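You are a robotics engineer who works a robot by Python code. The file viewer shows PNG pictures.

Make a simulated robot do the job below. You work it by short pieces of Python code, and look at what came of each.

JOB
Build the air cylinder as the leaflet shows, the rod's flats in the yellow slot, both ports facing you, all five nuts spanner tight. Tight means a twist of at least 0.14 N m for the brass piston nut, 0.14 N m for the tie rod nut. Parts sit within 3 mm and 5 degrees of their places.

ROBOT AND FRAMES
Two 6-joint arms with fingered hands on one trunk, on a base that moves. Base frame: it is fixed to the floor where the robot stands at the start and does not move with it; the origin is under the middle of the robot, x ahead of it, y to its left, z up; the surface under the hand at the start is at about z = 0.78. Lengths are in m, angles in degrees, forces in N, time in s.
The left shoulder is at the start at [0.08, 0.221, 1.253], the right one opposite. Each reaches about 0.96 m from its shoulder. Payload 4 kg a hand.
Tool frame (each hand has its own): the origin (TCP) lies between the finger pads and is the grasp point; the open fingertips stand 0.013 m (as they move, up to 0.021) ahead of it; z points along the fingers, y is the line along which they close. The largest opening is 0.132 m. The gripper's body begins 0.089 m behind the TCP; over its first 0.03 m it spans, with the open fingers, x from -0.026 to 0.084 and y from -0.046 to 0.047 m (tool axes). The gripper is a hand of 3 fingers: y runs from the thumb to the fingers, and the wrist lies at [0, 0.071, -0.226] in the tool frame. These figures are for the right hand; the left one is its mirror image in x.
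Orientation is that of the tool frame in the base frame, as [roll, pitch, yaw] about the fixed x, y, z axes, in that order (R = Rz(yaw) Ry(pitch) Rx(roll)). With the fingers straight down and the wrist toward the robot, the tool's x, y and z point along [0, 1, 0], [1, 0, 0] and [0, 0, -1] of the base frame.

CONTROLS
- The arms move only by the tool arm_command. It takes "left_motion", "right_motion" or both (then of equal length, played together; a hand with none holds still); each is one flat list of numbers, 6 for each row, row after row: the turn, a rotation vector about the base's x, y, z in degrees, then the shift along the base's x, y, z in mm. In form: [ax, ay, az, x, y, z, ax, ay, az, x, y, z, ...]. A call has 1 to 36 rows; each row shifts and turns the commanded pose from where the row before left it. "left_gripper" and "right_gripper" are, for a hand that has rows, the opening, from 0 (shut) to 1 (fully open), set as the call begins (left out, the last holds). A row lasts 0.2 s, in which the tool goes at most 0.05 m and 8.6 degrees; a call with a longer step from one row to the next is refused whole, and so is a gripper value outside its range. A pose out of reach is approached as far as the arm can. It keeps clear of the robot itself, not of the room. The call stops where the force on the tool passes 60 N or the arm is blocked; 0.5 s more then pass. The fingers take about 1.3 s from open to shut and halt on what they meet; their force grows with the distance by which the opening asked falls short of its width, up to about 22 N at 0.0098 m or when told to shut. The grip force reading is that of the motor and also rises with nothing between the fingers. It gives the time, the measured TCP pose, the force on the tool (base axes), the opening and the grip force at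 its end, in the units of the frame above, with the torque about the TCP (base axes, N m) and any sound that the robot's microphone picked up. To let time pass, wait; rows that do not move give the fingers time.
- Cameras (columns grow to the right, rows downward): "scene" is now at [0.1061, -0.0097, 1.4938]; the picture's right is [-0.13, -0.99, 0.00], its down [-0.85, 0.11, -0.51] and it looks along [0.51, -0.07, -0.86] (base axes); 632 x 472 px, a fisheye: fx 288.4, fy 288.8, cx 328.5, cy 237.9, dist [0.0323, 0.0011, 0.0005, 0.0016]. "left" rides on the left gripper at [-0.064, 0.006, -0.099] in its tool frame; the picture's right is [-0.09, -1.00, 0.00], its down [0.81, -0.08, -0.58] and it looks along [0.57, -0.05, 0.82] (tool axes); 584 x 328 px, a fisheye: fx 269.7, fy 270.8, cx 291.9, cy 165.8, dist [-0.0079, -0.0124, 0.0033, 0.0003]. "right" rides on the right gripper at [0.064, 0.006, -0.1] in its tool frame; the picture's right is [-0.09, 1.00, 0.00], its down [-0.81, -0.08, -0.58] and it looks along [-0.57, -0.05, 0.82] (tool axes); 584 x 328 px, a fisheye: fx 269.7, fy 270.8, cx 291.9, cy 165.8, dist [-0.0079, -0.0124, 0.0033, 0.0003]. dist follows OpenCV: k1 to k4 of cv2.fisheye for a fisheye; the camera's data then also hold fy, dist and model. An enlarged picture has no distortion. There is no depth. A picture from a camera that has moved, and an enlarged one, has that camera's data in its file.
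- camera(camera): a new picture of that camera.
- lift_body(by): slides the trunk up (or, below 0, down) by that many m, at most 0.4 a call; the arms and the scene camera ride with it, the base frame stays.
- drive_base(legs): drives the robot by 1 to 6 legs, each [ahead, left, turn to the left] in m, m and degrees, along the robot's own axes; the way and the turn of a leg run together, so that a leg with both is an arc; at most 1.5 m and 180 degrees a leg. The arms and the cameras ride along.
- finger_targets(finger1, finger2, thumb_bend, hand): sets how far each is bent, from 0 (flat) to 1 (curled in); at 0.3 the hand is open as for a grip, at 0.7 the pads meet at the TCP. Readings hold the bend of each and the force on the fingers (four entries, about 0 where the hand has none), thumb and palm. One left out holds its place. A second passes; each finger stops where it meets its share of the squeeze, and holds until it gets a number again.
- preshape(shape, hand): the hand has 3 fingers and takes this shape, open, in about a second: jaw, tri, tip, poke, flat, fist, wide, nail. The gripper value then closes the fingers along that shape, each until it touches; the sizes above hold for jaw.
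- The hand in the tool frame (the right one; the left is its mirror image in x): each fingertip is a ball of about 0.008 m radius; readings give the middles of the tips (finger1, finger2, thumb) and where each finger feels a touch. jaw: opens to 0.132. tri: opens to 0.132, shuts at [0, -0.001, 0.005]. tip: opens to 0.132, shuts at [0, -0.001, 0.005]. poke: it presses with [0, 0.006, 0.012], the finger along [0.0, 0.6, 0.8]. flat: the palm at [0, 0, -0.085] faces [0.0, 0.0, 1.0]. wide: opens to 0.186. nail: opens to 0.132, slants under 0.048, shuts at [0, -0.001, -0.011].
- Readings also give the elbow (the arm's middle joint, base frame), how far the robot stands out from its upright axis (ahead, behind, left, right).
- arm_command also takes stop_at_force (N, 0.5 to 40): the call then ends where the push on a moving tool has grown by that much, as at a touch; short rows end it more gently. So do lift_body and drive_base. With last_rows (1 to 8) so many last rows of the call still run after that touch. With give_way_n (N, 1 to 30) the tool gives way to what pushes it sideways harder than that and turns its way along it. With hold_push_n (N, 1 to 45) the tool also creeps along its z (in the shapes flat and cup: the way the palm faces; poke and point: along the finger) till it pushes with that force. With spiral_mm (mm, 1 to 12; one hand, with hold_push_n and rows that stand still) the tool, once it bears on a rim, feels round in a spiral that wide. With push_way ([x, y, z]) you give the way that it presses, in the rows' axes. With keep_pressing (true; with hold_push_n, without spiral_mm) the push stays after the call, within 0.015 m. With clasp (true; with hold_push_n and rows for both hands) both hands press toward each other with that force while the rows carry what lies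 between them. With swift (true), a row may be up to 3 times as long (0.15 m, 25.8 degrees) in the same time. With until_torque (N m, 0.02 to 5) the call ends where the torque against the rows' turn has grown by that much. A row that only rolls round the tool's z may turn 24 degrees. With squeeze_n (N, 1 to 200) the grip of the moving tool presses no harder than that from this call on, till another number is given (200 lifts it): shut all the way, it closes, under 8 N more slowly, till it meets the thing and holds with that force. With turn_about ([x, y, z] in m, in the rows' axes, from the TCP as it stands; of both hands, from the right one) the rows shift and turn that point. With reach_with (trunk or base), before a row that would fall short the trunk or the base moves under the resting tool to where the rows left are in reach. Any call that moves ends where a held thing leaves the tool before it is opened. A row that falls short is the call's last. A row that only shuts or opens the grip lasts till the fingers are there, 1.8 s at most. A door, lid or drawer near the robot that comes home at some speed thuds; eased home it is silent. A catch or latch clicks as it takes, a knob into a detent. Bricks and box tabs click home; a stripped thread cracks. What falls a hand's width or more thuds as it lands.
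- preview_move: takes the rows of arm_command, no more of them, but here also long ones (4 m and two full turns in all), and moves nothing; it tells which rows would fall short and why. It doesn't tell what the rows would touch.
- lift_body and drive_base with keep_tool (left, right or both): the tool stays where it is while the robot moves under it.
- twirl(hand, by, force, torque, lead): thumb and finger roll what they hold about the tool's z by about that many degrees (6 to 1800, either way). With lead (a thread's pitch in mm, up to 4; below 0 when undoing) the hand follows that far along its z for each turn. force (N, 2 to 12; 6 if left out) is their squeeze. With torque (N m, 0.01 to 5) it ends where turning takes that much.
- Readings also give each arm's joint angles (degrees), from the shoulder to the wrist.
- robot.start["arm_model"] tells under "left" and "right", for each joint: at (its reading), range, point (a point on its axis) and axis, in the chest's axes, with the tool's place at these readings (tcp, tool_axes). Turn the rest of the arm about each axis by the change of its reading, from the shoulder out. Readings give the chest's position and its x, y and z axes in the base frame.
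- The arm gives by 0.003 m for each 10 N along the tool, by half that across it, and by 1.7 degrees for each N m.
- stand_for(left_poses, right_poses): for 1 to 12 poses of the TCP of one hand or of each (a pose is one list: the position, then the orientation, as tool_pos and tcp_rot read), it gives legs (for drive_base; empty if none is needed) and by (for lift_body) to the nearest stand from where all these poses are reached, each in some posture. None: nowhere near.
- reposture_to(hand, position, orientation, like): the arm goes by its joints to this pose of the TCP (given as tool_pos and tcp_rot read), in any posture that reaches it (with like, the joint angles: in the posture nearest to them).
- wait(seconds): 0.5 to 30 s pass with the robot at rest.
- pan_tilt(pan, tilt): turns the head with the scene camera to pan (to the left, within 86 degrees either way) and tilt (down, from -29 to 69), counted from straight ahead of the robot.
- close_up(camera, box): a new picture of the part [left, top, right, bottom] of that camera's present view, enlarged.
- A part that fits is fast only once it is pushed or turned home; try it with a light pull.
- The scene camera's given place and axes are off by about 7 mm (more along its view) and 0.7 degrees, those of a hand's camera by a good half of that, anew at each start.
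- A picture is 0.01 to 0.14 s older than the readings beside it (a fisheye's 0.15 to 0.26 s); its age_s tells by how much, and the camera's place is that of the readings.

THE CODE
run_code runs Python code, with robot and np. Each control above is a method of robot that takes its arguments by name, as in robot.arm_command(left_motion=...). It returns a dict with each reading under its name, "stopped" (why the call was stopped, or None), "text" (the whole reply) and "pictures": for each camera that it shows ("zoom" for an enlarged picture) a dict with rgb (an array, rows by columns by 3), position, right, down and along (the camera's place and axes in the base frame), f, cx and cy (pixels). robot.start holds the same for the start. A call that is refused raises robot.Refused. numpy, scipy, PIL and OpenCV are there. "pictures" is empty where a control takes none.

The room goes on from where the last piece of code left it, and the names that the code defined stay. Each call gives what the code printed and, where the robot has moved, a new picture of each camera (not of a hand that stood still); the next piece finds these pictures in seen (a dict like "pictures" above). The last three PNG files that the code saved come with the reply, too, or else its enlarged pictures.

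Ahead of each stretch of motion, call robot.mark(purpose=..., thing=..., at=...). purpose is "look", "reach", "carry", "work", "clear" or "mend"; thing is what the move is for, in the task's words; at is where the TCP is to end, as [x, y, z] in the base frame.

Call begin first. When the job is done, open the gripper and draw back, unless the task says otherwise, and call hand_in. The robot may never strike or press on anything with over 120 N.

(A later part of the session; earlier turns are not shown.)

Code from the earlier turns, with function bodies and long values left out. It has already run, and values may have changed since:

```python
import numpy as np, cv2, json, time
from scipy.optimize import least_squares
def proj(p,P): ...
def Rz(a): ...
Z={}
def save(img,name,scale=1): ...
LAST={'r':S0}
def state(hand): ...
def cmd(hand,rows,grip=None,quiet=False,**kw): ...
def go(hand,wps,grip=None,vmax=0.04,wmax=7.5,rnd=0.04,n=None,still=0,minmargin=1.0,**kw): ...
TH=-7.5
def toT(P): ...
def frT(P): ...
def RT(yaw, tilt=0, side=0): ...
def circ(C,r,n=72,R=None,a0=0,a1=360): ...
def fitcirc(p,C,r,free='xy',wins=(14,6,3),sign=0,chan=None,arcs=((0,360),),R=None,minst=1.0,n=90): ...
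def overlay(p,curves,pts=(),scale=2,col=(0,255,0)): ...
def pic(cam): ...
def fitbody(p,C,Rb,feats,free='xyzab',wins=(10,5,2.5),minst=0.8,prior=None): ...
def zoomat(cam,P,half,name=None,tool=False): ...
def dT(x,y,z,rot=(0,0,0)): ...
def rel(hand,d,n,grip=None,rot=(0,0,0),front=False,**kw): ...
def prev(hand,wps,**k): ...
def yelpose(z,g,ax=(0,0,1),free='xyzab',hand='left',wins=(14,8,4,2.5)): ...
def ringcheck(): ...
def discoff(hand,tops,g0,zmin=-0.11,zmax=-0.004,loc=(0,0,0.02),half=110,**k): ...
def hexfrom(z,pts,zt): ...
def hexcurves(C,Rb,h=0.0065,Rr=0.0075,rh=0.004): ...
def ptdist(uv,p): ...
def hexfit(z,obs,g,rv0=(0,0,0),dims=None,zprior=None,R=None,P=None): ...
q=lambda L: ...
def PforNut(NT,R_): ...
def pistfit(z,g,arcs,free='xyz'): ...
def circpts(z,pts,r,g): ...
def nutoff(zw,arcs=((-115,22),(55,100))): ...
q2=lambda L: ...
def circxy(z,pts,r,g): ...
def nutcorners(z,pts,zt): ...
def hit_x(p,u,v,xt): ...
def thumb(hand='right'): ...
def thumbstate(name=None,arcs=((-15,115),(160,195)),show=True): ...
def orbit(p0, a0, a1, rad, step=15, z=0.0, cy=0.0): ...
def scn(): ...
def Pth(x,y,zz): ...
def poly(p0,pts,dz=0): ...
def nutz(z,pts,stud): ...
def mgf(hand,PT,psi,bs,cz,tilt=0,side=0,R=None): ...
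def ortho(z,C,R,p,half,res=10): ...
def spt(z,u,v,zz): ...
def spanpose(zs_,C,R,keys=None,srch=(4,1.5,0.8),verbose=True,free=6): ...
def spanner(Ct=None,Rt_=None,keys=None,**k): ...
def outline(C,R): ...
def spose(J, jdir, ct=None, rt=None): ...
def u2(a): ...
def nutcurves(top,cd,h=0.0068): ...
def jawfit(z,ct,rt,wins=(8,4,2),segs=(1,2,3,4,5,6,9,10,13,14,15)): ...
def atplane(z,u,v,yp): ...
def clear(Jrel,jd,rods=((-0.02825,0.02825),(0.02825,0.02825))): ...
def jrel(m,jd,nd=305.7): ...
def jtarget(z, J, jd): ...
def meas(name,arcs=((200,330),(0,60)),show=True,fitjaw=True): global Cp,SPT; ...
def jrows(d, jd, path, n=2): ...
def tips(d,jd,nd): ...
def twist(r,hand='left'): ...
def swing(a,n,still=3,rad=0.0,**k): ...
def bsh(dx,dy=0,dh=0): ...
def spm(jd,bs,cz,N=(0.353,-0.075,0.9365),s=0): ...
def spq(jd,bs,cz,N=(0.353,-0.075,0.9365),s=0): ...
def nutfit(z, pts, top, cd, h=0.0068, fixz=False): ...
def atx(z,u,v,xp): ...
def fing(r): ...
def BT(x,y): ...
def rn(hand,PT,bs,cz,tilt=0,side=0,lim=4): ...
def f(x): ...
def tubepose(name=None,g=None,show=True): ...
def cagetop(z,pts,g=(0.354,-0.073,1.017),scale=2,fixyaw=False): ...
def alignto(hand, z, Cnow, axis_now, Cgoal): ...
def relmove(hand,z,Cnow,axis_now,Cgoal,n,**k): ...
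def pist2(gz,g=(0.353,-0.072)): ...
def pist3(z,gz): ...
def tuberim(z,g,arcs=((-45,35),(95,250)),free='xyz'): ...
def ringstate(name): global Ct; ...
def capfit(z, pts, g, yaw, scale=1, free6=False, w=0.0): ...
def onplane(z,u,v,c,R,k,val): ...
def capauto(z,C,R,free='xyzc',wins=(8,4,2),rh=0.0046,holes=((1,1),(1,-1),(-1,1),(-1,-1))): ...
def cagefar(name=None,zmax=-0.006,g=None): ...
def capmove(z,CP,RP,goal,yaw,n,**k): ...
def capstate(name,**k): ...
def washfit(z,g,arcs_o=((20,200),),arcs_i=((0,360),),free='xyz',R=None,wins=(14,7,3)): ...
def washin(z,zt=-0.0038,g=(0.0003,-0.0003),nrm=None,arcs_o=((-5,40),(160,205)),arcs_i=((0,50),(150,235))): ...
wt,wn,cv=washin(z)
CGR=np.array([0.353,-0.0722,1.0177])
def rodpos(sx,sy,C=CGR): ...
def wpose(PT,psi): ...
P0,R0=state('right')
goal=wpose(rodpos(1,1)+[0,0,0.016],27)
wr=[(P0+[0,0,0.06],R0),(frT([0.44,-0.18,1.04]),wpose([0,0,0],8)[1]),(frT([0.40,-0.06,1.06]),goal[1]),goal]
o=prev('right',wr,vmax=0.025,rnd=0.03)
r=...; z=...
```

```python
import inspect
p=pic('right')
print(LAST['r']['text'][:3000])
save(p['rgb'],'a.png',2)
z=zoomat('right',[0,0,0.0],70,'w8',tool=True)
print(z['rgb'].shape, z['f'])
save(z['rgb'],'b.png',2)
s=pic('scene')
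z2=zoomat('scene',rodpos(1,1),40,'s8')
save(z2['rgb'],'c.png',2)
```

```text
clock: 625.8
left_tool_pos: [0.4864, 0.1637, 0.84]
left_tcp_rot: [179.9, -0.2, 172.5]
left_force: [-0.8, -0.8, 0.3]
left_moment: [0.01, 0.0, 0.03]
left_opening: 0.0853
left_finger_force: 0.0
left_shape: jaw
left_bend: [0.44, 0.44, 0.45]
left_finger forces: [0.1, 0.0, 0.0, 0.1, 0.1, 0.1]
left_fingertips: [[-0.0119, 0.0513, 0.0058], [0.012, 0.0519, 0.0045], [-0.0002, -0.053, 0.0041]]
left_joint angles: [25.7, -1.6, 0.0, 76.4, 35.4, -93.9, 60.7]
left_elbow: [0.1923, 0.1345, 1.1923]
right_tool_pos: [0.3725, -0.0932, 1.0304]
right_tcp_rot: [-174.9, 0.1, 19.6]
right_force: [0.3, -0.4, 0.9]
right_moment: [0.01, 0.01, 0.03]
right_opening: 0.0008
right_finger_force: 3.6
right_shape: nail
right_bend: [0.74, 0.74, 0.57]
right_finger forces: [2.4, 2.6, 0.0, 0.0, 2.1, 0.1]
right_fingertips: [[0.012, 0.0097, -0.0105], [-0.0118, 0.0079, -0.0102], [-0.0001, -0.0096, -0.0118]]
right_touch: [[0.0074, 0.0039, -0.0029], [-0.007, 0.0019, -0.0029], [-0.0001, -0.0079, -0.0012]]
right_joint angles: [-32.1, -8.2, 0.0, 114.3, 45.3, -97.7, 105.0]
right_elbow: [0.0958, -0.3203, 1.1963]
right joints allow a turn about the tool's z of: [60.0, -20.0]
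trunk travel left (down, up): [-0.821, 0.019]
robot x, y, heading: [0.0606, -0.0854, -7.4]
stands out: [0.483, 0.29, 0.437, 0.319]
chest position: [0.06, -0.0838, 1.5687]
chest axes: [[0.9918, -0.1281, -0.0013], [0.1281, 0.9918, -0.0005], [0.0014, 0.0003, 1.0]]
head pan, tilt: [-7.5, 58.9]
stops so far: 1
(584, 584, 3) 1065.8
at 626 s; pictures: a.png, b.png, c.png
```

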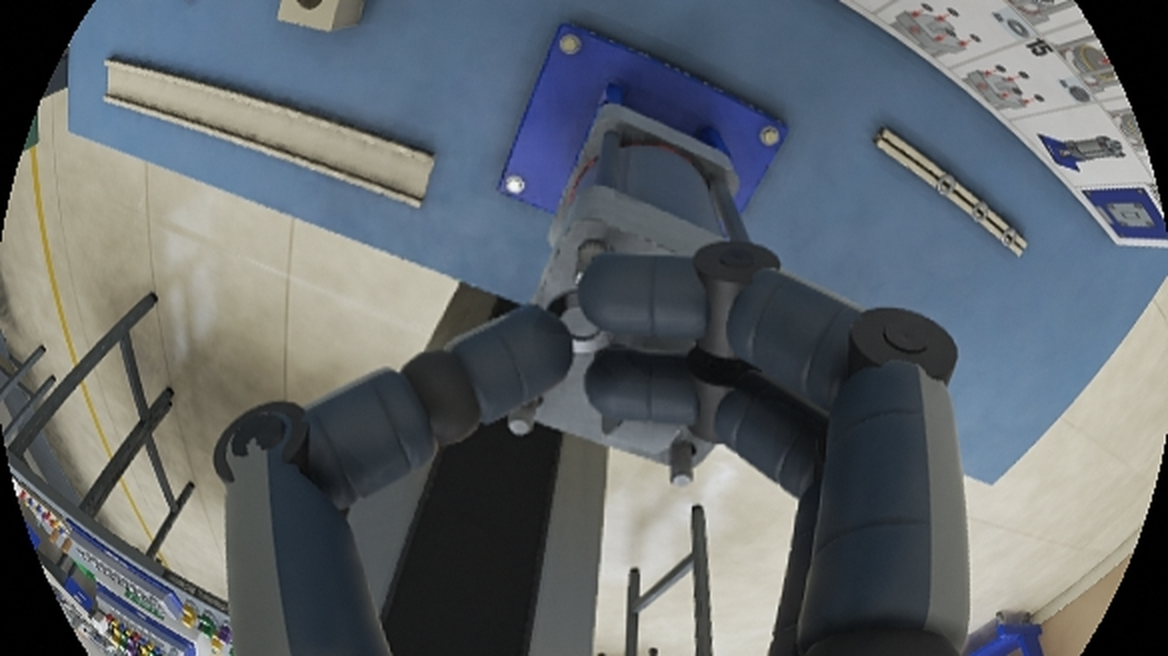

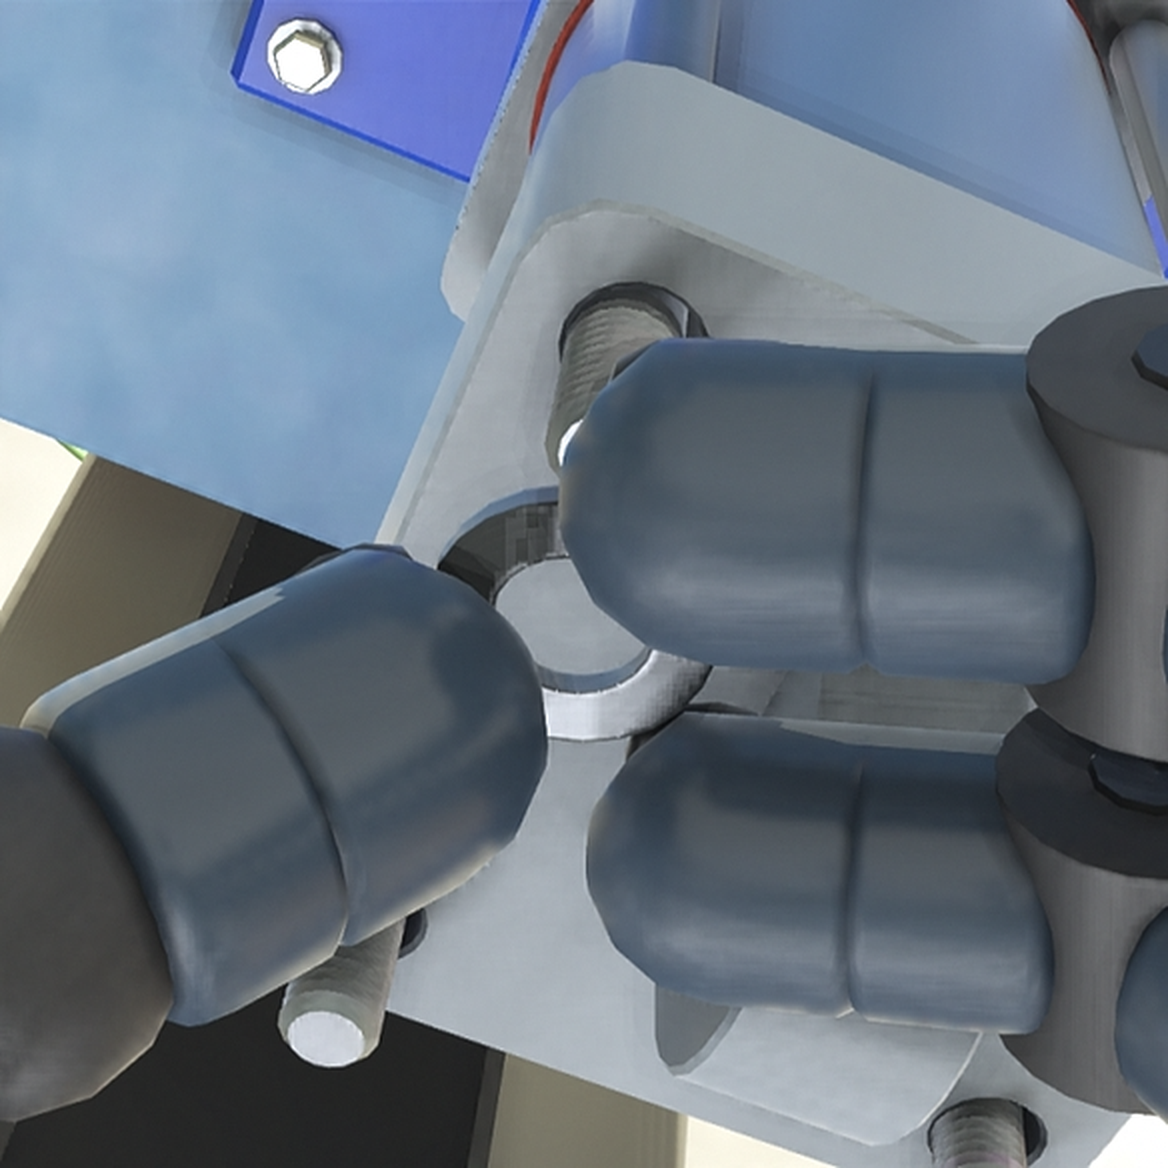

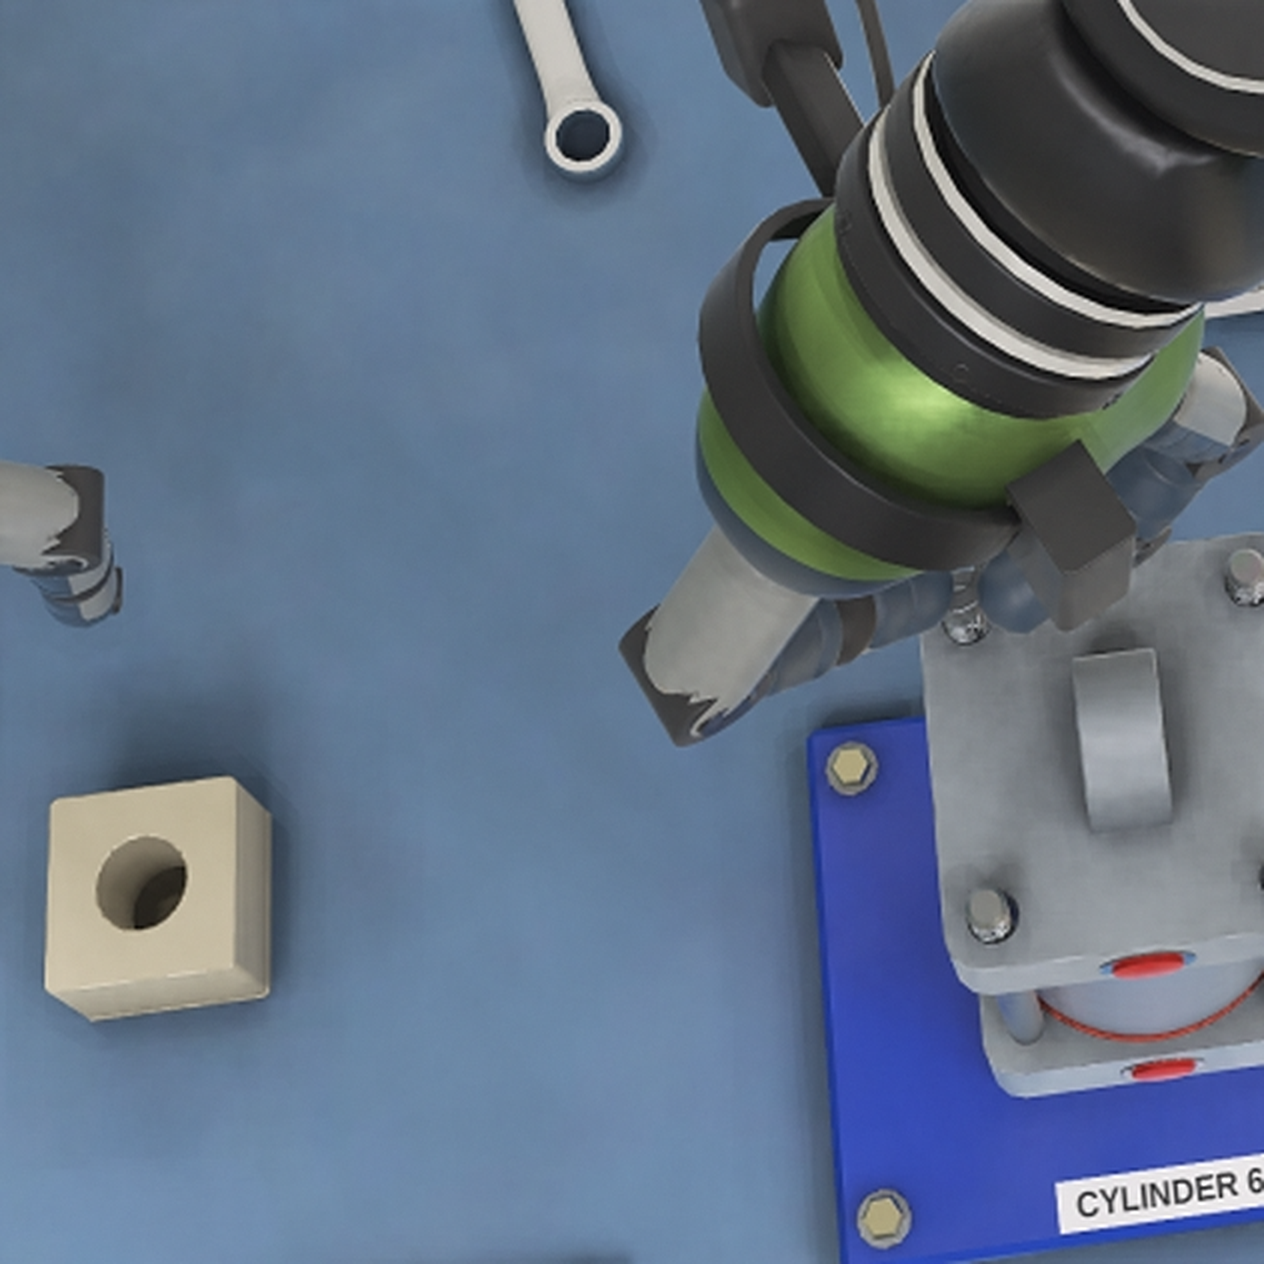

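```python
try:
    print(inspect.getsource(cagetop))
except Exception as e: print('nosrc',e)
import dis
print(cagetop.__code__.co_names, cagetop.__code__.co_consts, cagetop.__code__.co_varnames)
z=Z['w7']
print(z.keys())
r=cagetop(z,[(257,891,-1,1),(719,1050,-1,-1)],fixyaw=True)
print(r)
print(wt)
print(wpose(rodpos(1,1),27))
print(state('right') if state.__code__.co_argcount else state())
save(z['rgb'],'a.png',2)
```

```text
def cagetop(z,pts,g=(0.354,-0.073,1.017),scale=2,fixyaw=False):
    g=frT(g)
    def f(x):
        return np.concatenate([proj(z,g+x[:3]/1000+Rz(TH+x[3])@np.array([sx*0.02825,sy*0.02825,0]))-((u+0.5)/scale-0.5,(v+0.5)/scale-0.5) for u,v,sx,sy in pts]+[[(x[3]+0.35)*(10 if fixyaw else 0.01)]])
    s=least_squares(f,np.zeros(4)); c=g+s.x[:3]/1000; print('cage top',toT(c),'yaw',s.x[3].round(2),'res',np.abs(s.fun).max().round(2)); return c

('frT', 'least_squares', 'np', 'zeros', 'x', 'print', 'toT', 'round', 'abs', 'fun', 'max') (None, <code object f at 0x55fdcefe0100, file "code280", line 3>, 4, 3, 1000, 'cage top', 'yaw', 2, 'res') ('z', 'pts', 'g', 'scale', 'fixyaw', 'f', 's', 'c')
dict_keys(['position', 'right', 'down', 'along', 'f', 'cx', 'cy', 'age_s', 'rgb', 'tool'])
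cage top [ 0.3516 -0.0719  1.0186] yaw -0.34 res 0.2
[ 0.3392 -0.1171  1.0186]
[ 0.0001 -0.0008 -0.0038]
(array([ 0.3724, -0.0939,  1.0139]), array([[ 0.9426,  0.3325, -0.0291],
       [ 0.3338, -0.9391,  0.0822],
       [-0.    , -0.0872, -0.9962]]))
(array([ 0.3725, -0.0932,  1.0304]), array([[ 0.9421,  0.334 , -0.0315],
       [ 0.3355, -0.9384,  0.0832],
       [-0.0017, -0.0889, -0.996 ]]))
at 626 s; pictures: a.png
```

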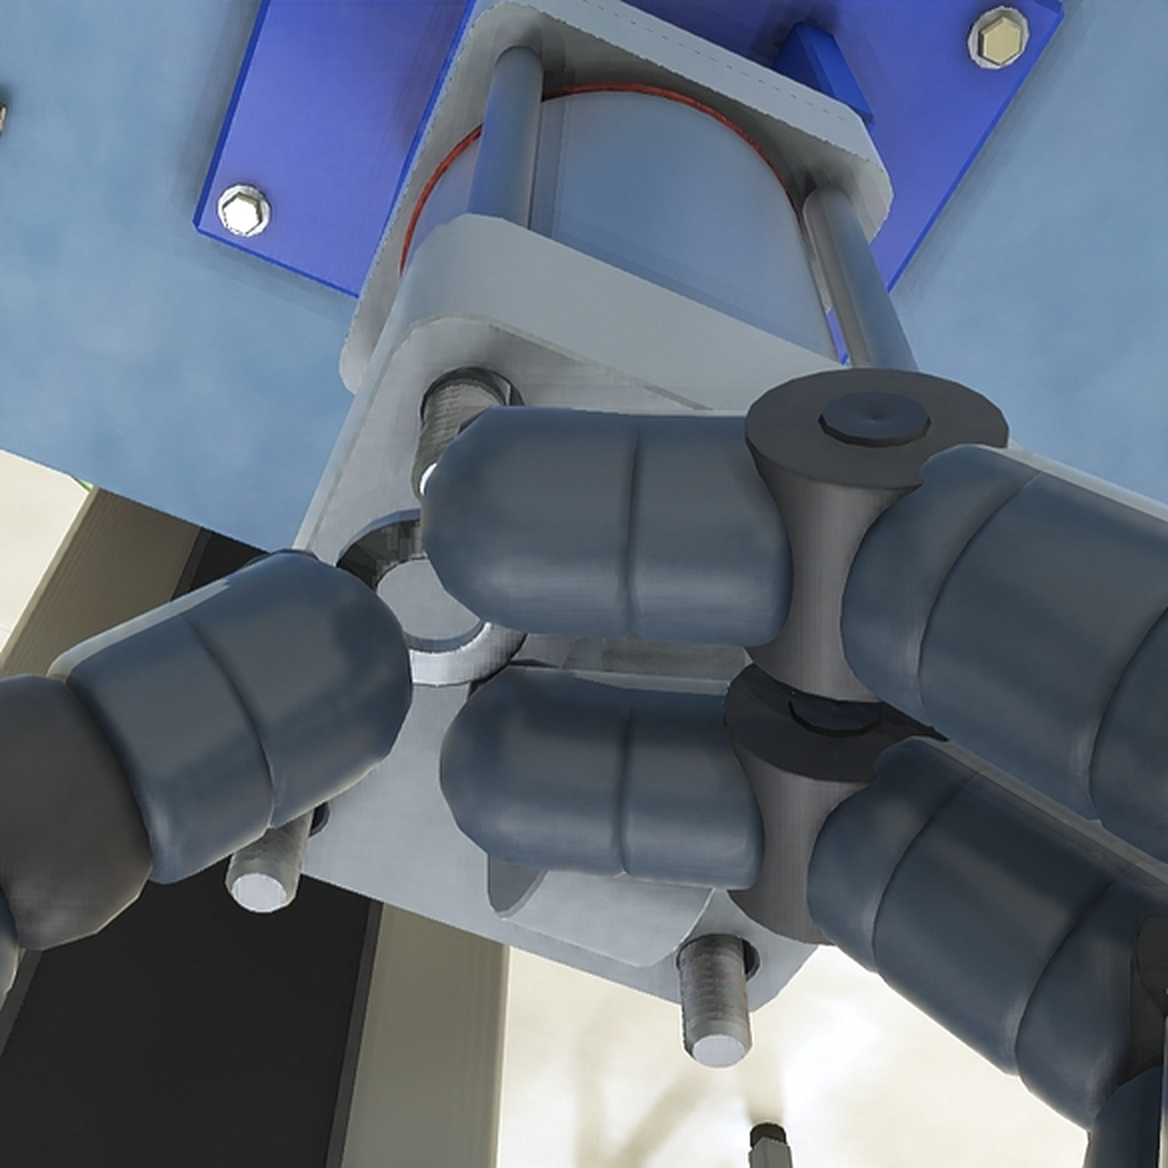

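```python
def rodcurves(CT,which=((1,1),(-1,1),(-1,-1),(1,-1))):
    cv=[]
    for sx,sy in which:
        T=frT(rodpos(sx,sy,CT))
        cv+=[circ(T,0.0031,30),circ(T-[0,0,0.0009],0.004,36),circ(T-[0,0,0.0132],0.004,36)]
    return cv
z=Z['w8']
c,nrm,cv=washin(z)
a=overlay(z,rodcurves((0.3516,-0.0719,1.0186))+list(cv))
b=overlay(z,rodcurves(CGR))
save(a,'a.png'); save(b,'b.png')
z2=zoomat('scene',frT(rodpos(1,1)),12,'s8'); save(z2['rgb'],'c.png',2)
```

```text
washer in tool [ 0.25 -0.54 -3.78] {'med': 0.34, 'n': 50, 'inl': 38}
at 626 s; pictures: a.png, b.png, c.png
```

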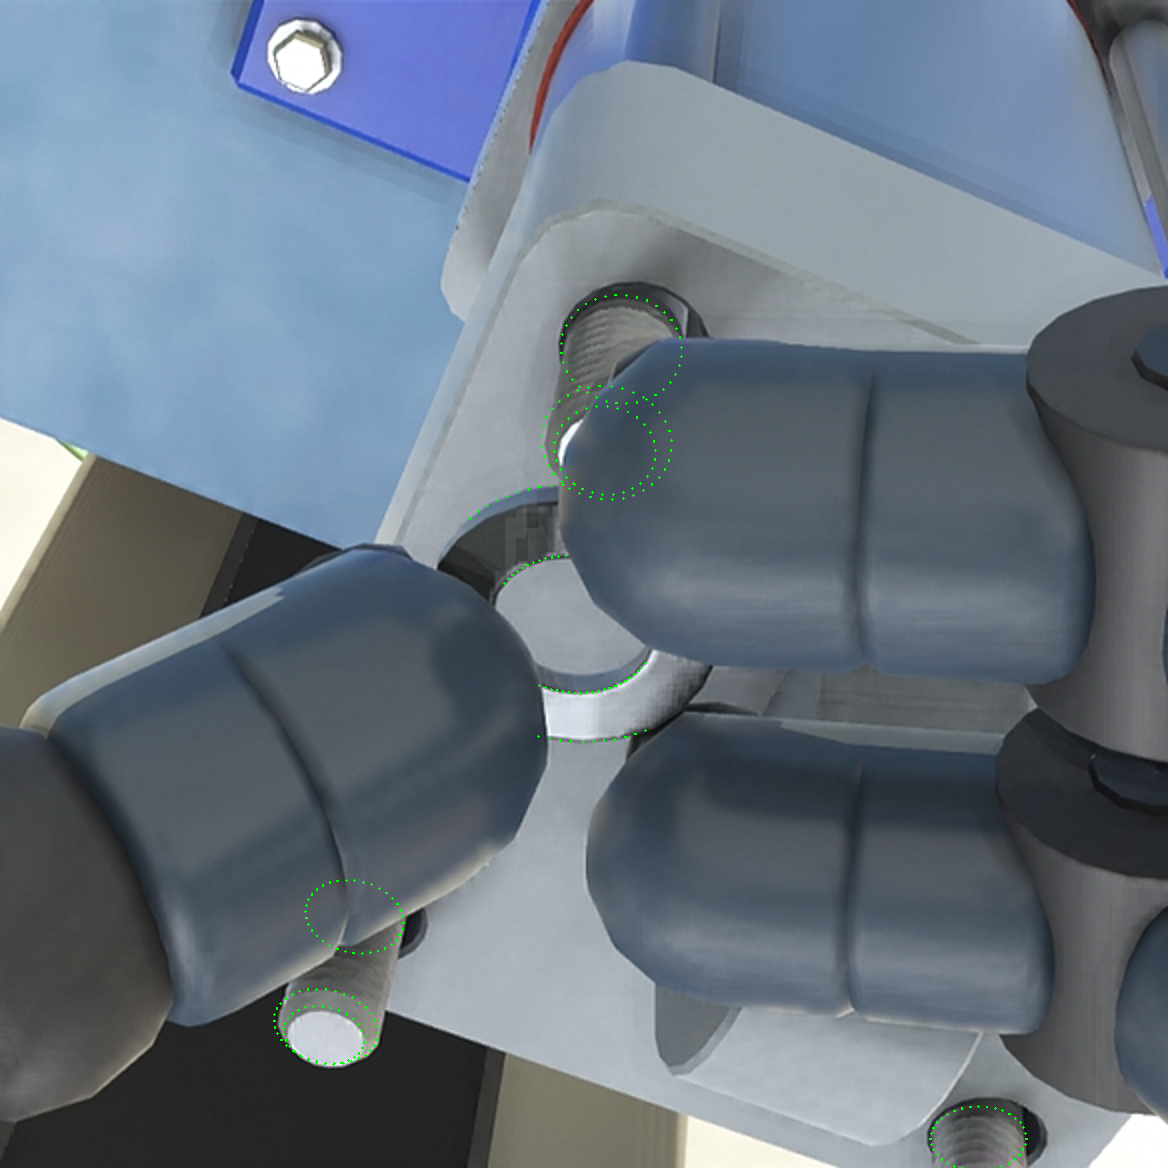

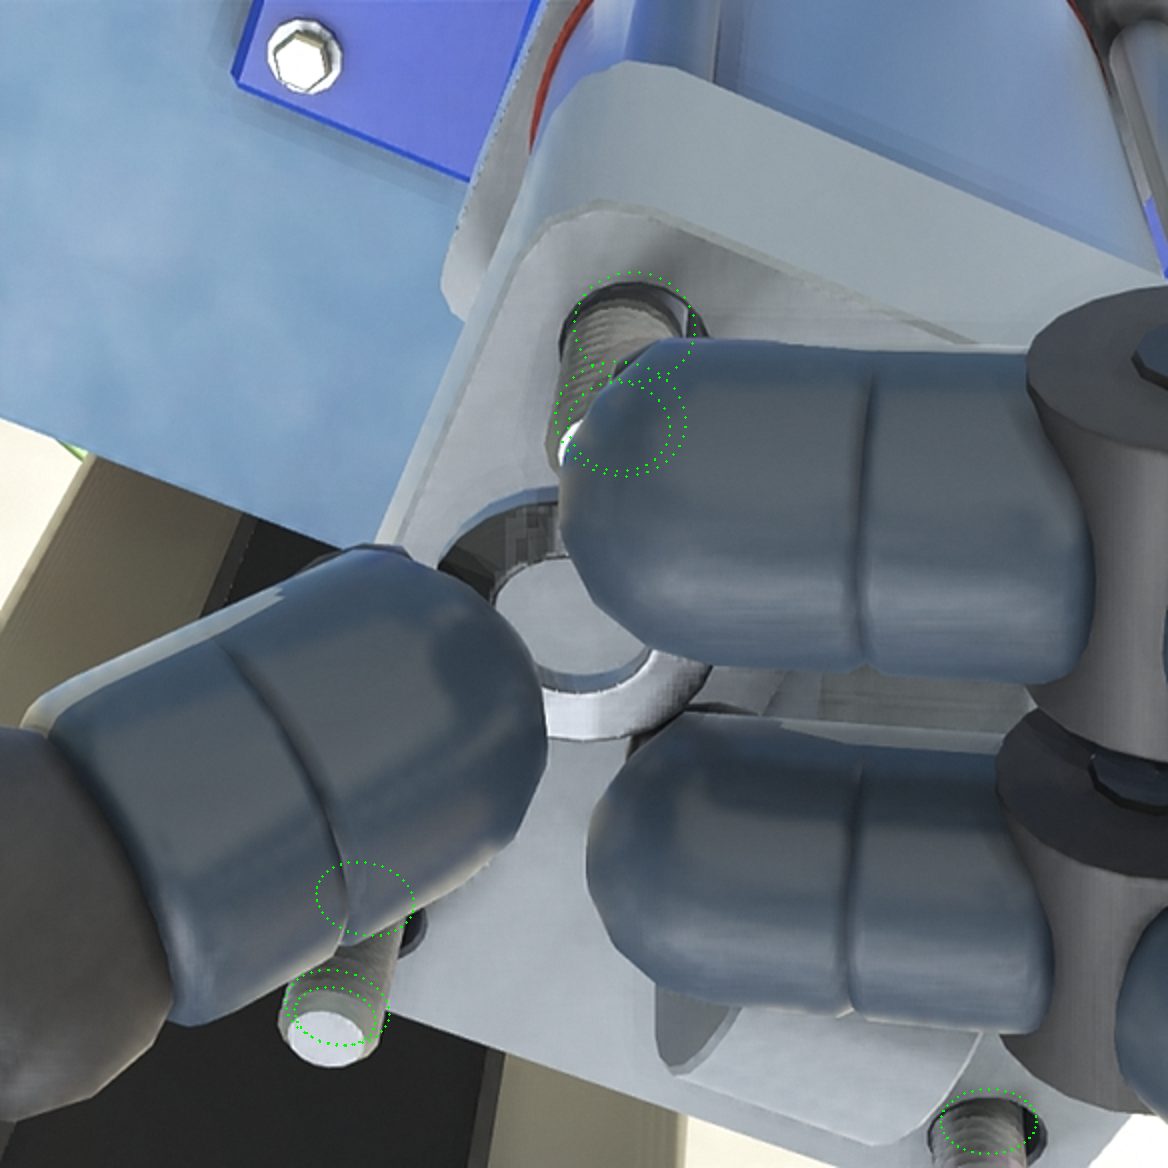

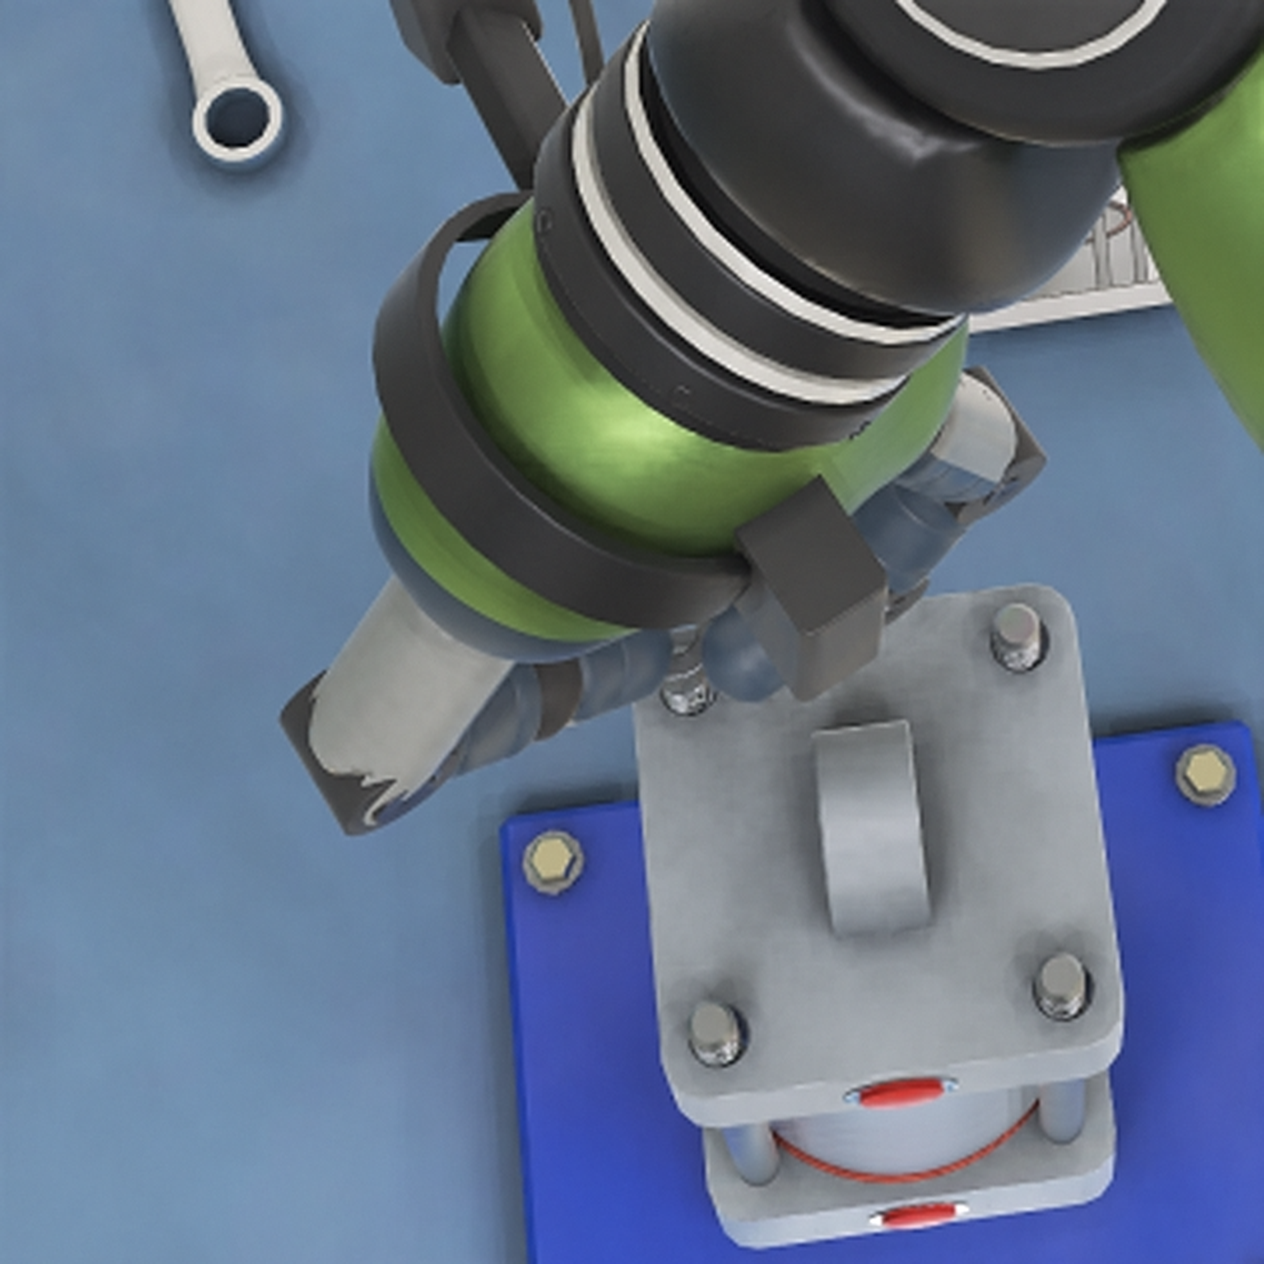

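```python
z=Z['w8']; P,R=z['tool']; W=P+R@np.array([0.00015,-0.00065,-0.0038])
T=frT(rodpos(1,1,(0.3516,-0.0721,1.0186)))
print(toT(W),toT(T),toT(T-W)*1000)
robot.mark(purpose='carry',thing='washer',at=[float(x) for x in state('right')[0]+(T-W)])
d=T-W+[0,0,0.0016+0.003]
r=rel('right',d,6,front=True)
z=zoomat('right',[-0.004,0.004,0.0],85,'w9',tool=True)
c,nrm,cv=washin(z)
save(overlay(z,rodcurves((0.3516,-0.0721,1.0186))+list(cv)),'a.png')
```

```text
[ 0.379  -0.0438  1.0362] [ 0.38   -0.044   1.0186] [  0.9693  -0.2267 -17.6106]
t 627.4 stopped: None | right pos [0.3745, -0.0932, 1.0183] rot [-174.9, 0.0, 19.5] F [-0.4, 0.4, 0.0] M [0.03, -0.01, 0.0] open 0.0008 grip 2.9 ff [2.4, 2.7, 0.1, 0.1, 2.1, 0.1] q [-32.0, -8.4, 0.0, 112.2, 45.2, -96.1, 103.3]
   > right_touch: [[0.0072, 0.0034, -0.0032], [-0.0074, 0.0017, -0.0025], [0.0005, -0.0083, -0.0018]]
   > right joints allow a turn about the tool's z of: [60.0, -30.0]
   > stops so far: 1
washer in tool [ 0.33 -0.54 -3.78] {'med': 0.28, 'n': 49, 'inl': 35}
at 627 s; pictures: scene, right, a.png
```

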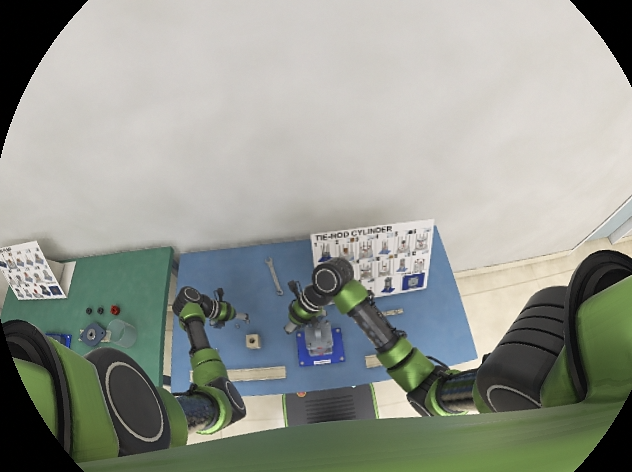

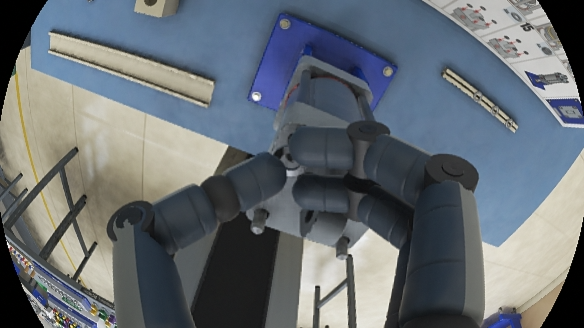

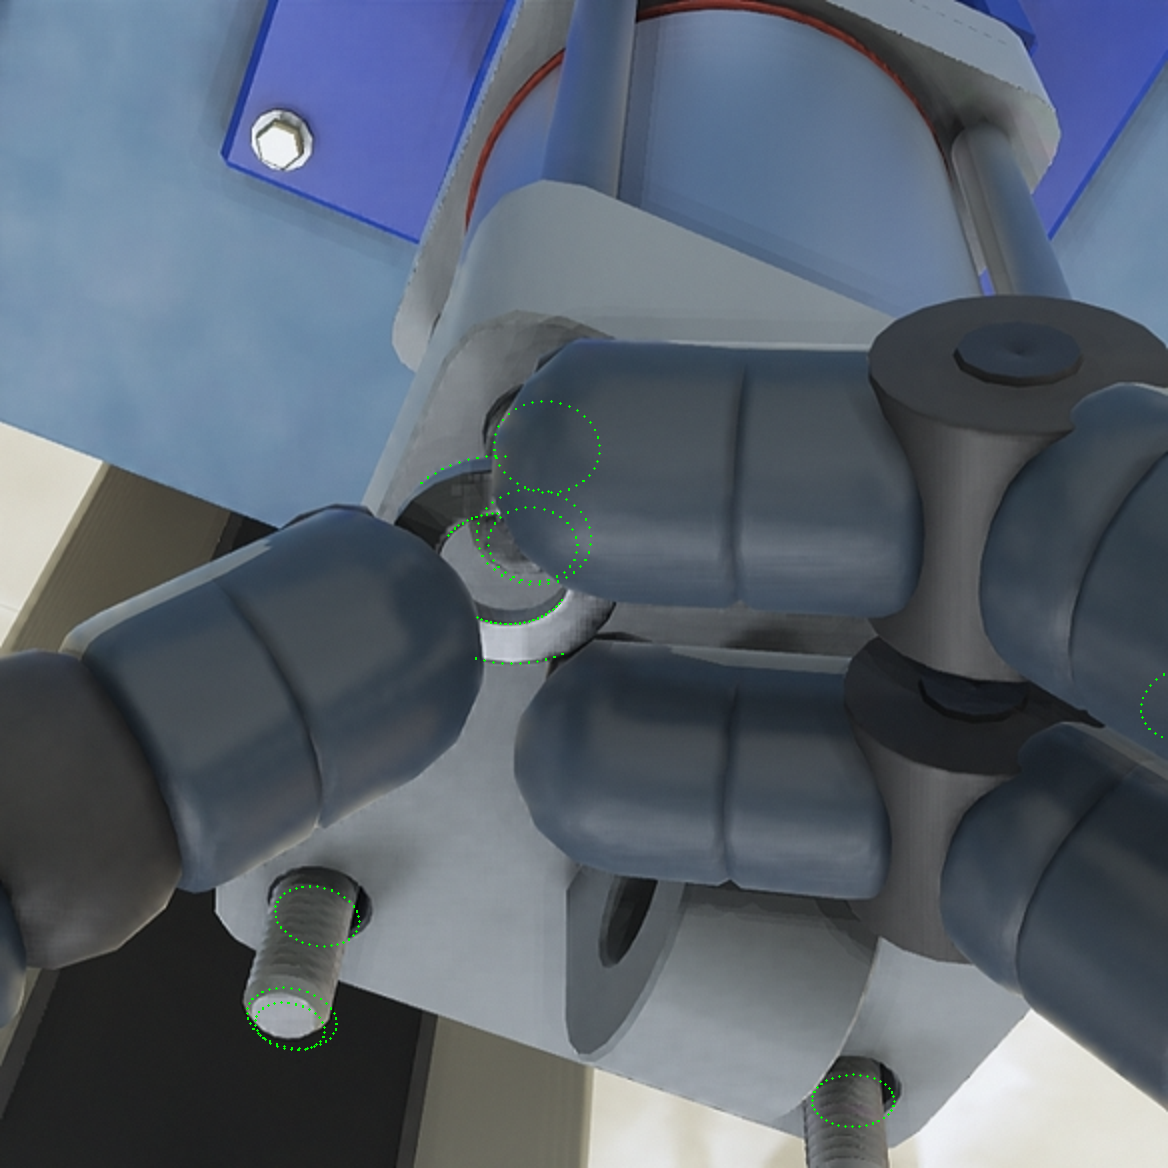

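```python
def cageauto(z,which,g,fixz=None,show=True):
    pts=[]
    for sx,sy in which:
        T=frT(rodpos(sx,sy,g))
        C,rr,i=fitcirc(z,T,0.0031,free='xy',wins=(12,6,3),sign=-1)
        C,rr,i=fitcirc(z,C,0.0031,free='xyr',wins=(3,2),sign=-1)
        u,v=proj(z,C); pts.append((u,v,sx,sy)); 
        if show: print((sx,sy),round(u*2+.5),round(v*2+.5),round(rr*1000,2),i)
    g0=frT(g)
    def f(x):
        return np.concatenate([proj(z,g0+x[:3]/1000+Rz(TH+x[3])@np.array([sx*0.02825,sy*0.02825,0]))-(u,v) for u,v,sx,sy in pts]+[[(x[3]+0.35)*2,x[2]*(0.1 if fixz is None else fixz)]])
    s=least_squares(f,np.zeros(4)); c=toT(g0+s.x[:3]/1000); print('cage',c,'yaw',s.x[3].round(2),'res',np.abs(s.fun).max().round(2)); return c
z=zoomat('right',[-0.014,0.012,0.0],95,'w10',tool=True)
g=cageauto(z,[(-1,1),(-1,-1)],(0.3524,-0.0712,1.0183))
c,nrm,cv=washin(z)
P,R=z['tool']; W=P+R@c
print(toT(frT(rodpos(1,1,g))-W)*1000)
save(overlay(z,rodcurves(g)+list(cv)),'a.png')
```

```text
(-1, 1) 201 845 2.94 {'rms': 0.16, 'n': 86, 'inl': 85}
(-1, -1) 685 1007 2.95 {'rms': 0.28, 'n': 59, 'inl': 51}
cage [ 0.3509 -0.0714  1.0172] yaw -0.42 res 0.14
washer in tool [ 0.3  -0.6  -3.77] {'med': 0.38, 'n': 48, 'inl': 35}
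[-0.3033 -1.0096 -4.9698]
at 627 s; pictures: a.png
```

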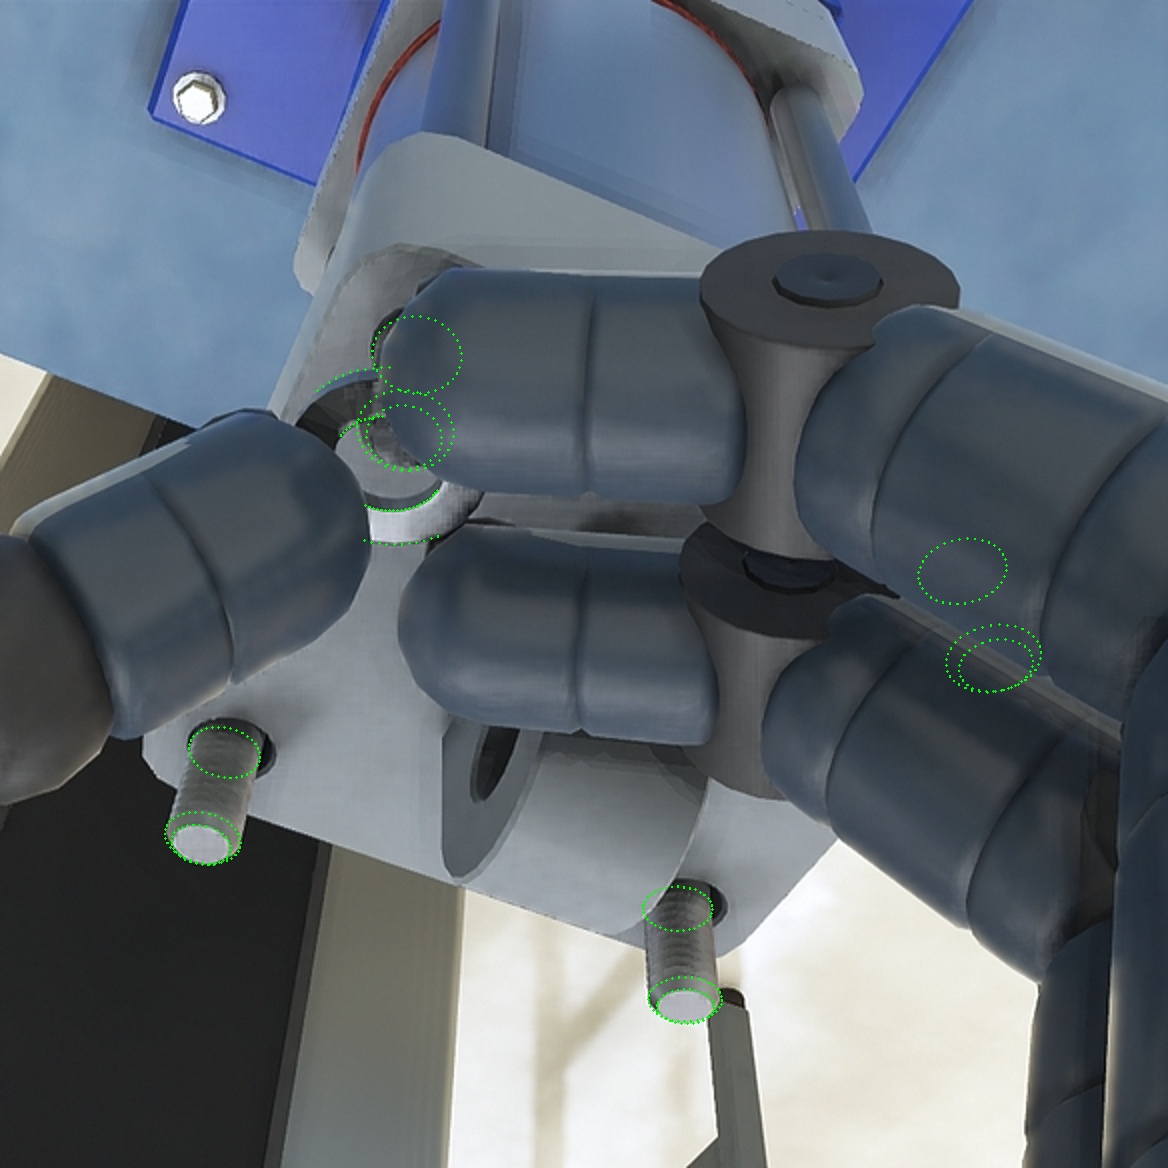

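```python
rows=dT(-0.15,-0.5,-0.6)+dT(-0.1,-0.4,-0.9)+dT(0,0,-1.0)*4+dT(0,0,-0.6)
r=cmd('right',rows,stop_at_force=2.0)
z=zoomat('right',[-0.014,0.012,0.0],95,'w11',tool=True)
g=cageauto(z,[(-1,1),(-1,-1)],(0.3509,-0.0714,1.0172))
c,nrm,cv=washin(z)
P,R=z['tool']; W=P+R@c
print(toT(frT(rodpos(1,1,g))-W)*1000)
z=zoomat('right',[0,0,-0.003],25,'w12',tool=True)
save(z['rgb'],'a.png',2)
```

```text
t 629.1 stopped: None | right pos [0.3737, -0.0943, 1.0129] rot [-174.8, 0.0, 19.6] F [0.1, 0.1, 0.1] M [0.0, 0.02, 0.01] open 0.0008 grip 3.2 ff [2.1, 3.1, 0.1, 0.0, 2.6, 0.0] q [-31.8, -8.7, 0.0, 111.5, 45.2, -95.5, 102.5]
   > right_touch: [[0.0071, 0.0025, -0.0037], [-0.0075, 0.0017, -0.0035], [0.0005, -0.0087, -0.0017]]
   > right joints allow a turn about the tool's z of: [60.0, -30.0]
   > stops so far: 1
(-1, 1) 180 882 2.99 {'rms': 0.24, 'n': 86, 'inl': 84}
(-1, -1) 681 1049 3.11 {'rms': 0.28, 'n': 55, 'inl': 49}
cage [ 0.3519 -0.0724  1.017 ] yaw -0.53 res 0.37
washer in tool [ 0.3  -0.61 -3.77] {'med': 0.42, 'n': 47, 'inl': 41}
[0.3588 0.0888 0.8899]
at 629 s; pictures: scene, right, a.png
```

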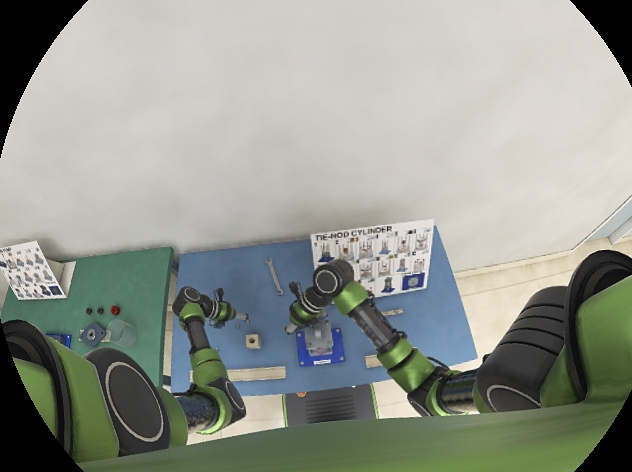

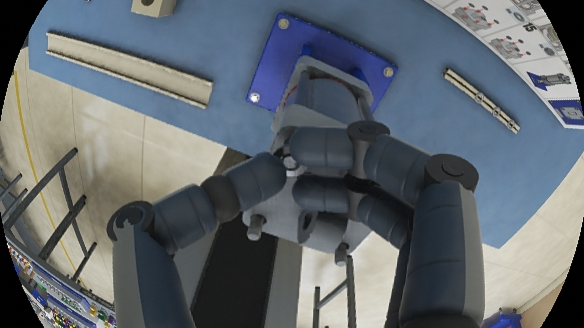

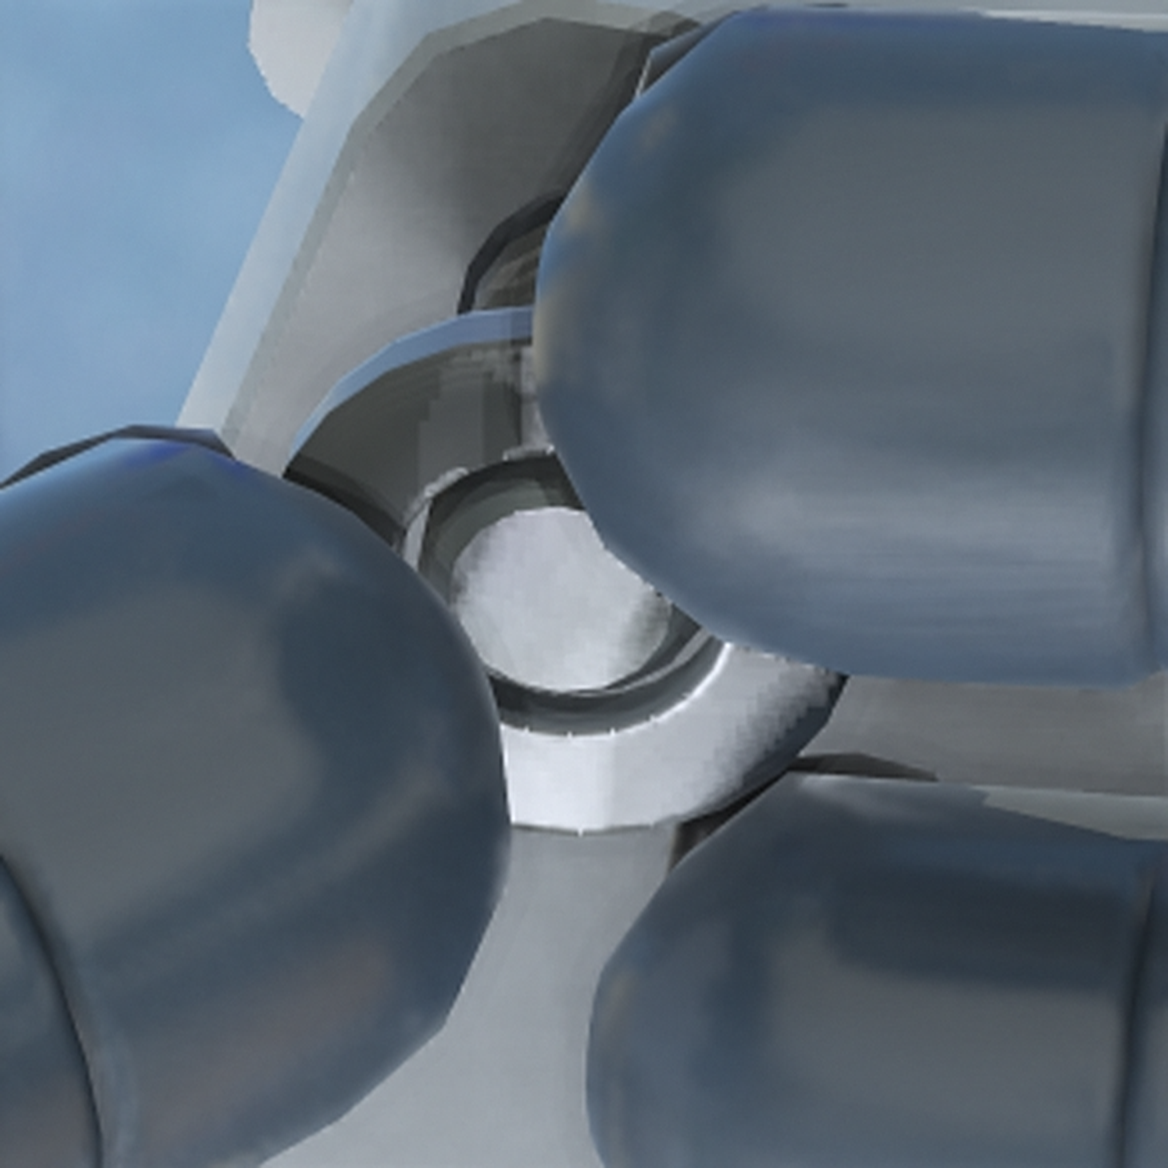

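```python
r=cmd('right',dT(0,0,-0.5)*2,stop_at_force=2.0)
robot.mark(purpose='clear',thing='washer',at=[0.3737,-0.0943,1.04])
r=cmd('right',dT(0,0,0)*3+dT(0,0,2)+dT(0,0,4)+dT(0,0,6)+dT(0,0,6),grip=0.10,squeeze_n=200)
z=zoomat('right',[-0.0,0.0,0.01],70,'w13',tool=True)
save(z['rgb'],'a.png',2)
```

```text
t 629.8 stopped: None | right pos [0.3741, -0.0935, 1.0119] rot [-174.9, 0.0, 19.6] F [0.2, 0.2, -0.7] M [0.03, -0.02, 0.01] open 0.0008 grip 3.0 ff [2.4, 3.2, 0.1, 0.0, 2.5, 0.0] q [-31.9, -8.7, 0.0, 111.4, 45.2, -95.4, 102.5]
   > right_touch: [[0.0073, 0.0032, -0.0032], [-0.0071, 0.0025, -0.0034], [-0.0001, -0.0078, -0.0022]]
   > right joints allow a turn about the tool's z of: [60.0, -30.0]
   > stops so far: 1
t 632.3 stopped: None | right pos [0.3728, -0.0952, 1.0289] rot [-174.8, 0.0, 19.6] F [-0.1, 0.0, 1.0] M [0.02, 0.0, -0.01] open 0.013 grip 0.1 ff [0.0, 0.0, 0.0, 0.0, 0.0, 0.0] q [-31.9, -8.4, 0.0, 114.1, 45.4, -97.5, 104.6]
   > right joints allow a turn about the tool's z of: [60.0, -20.0]
   > stops so far: 1
at 632 s; pictures: scene, right, a.png
```

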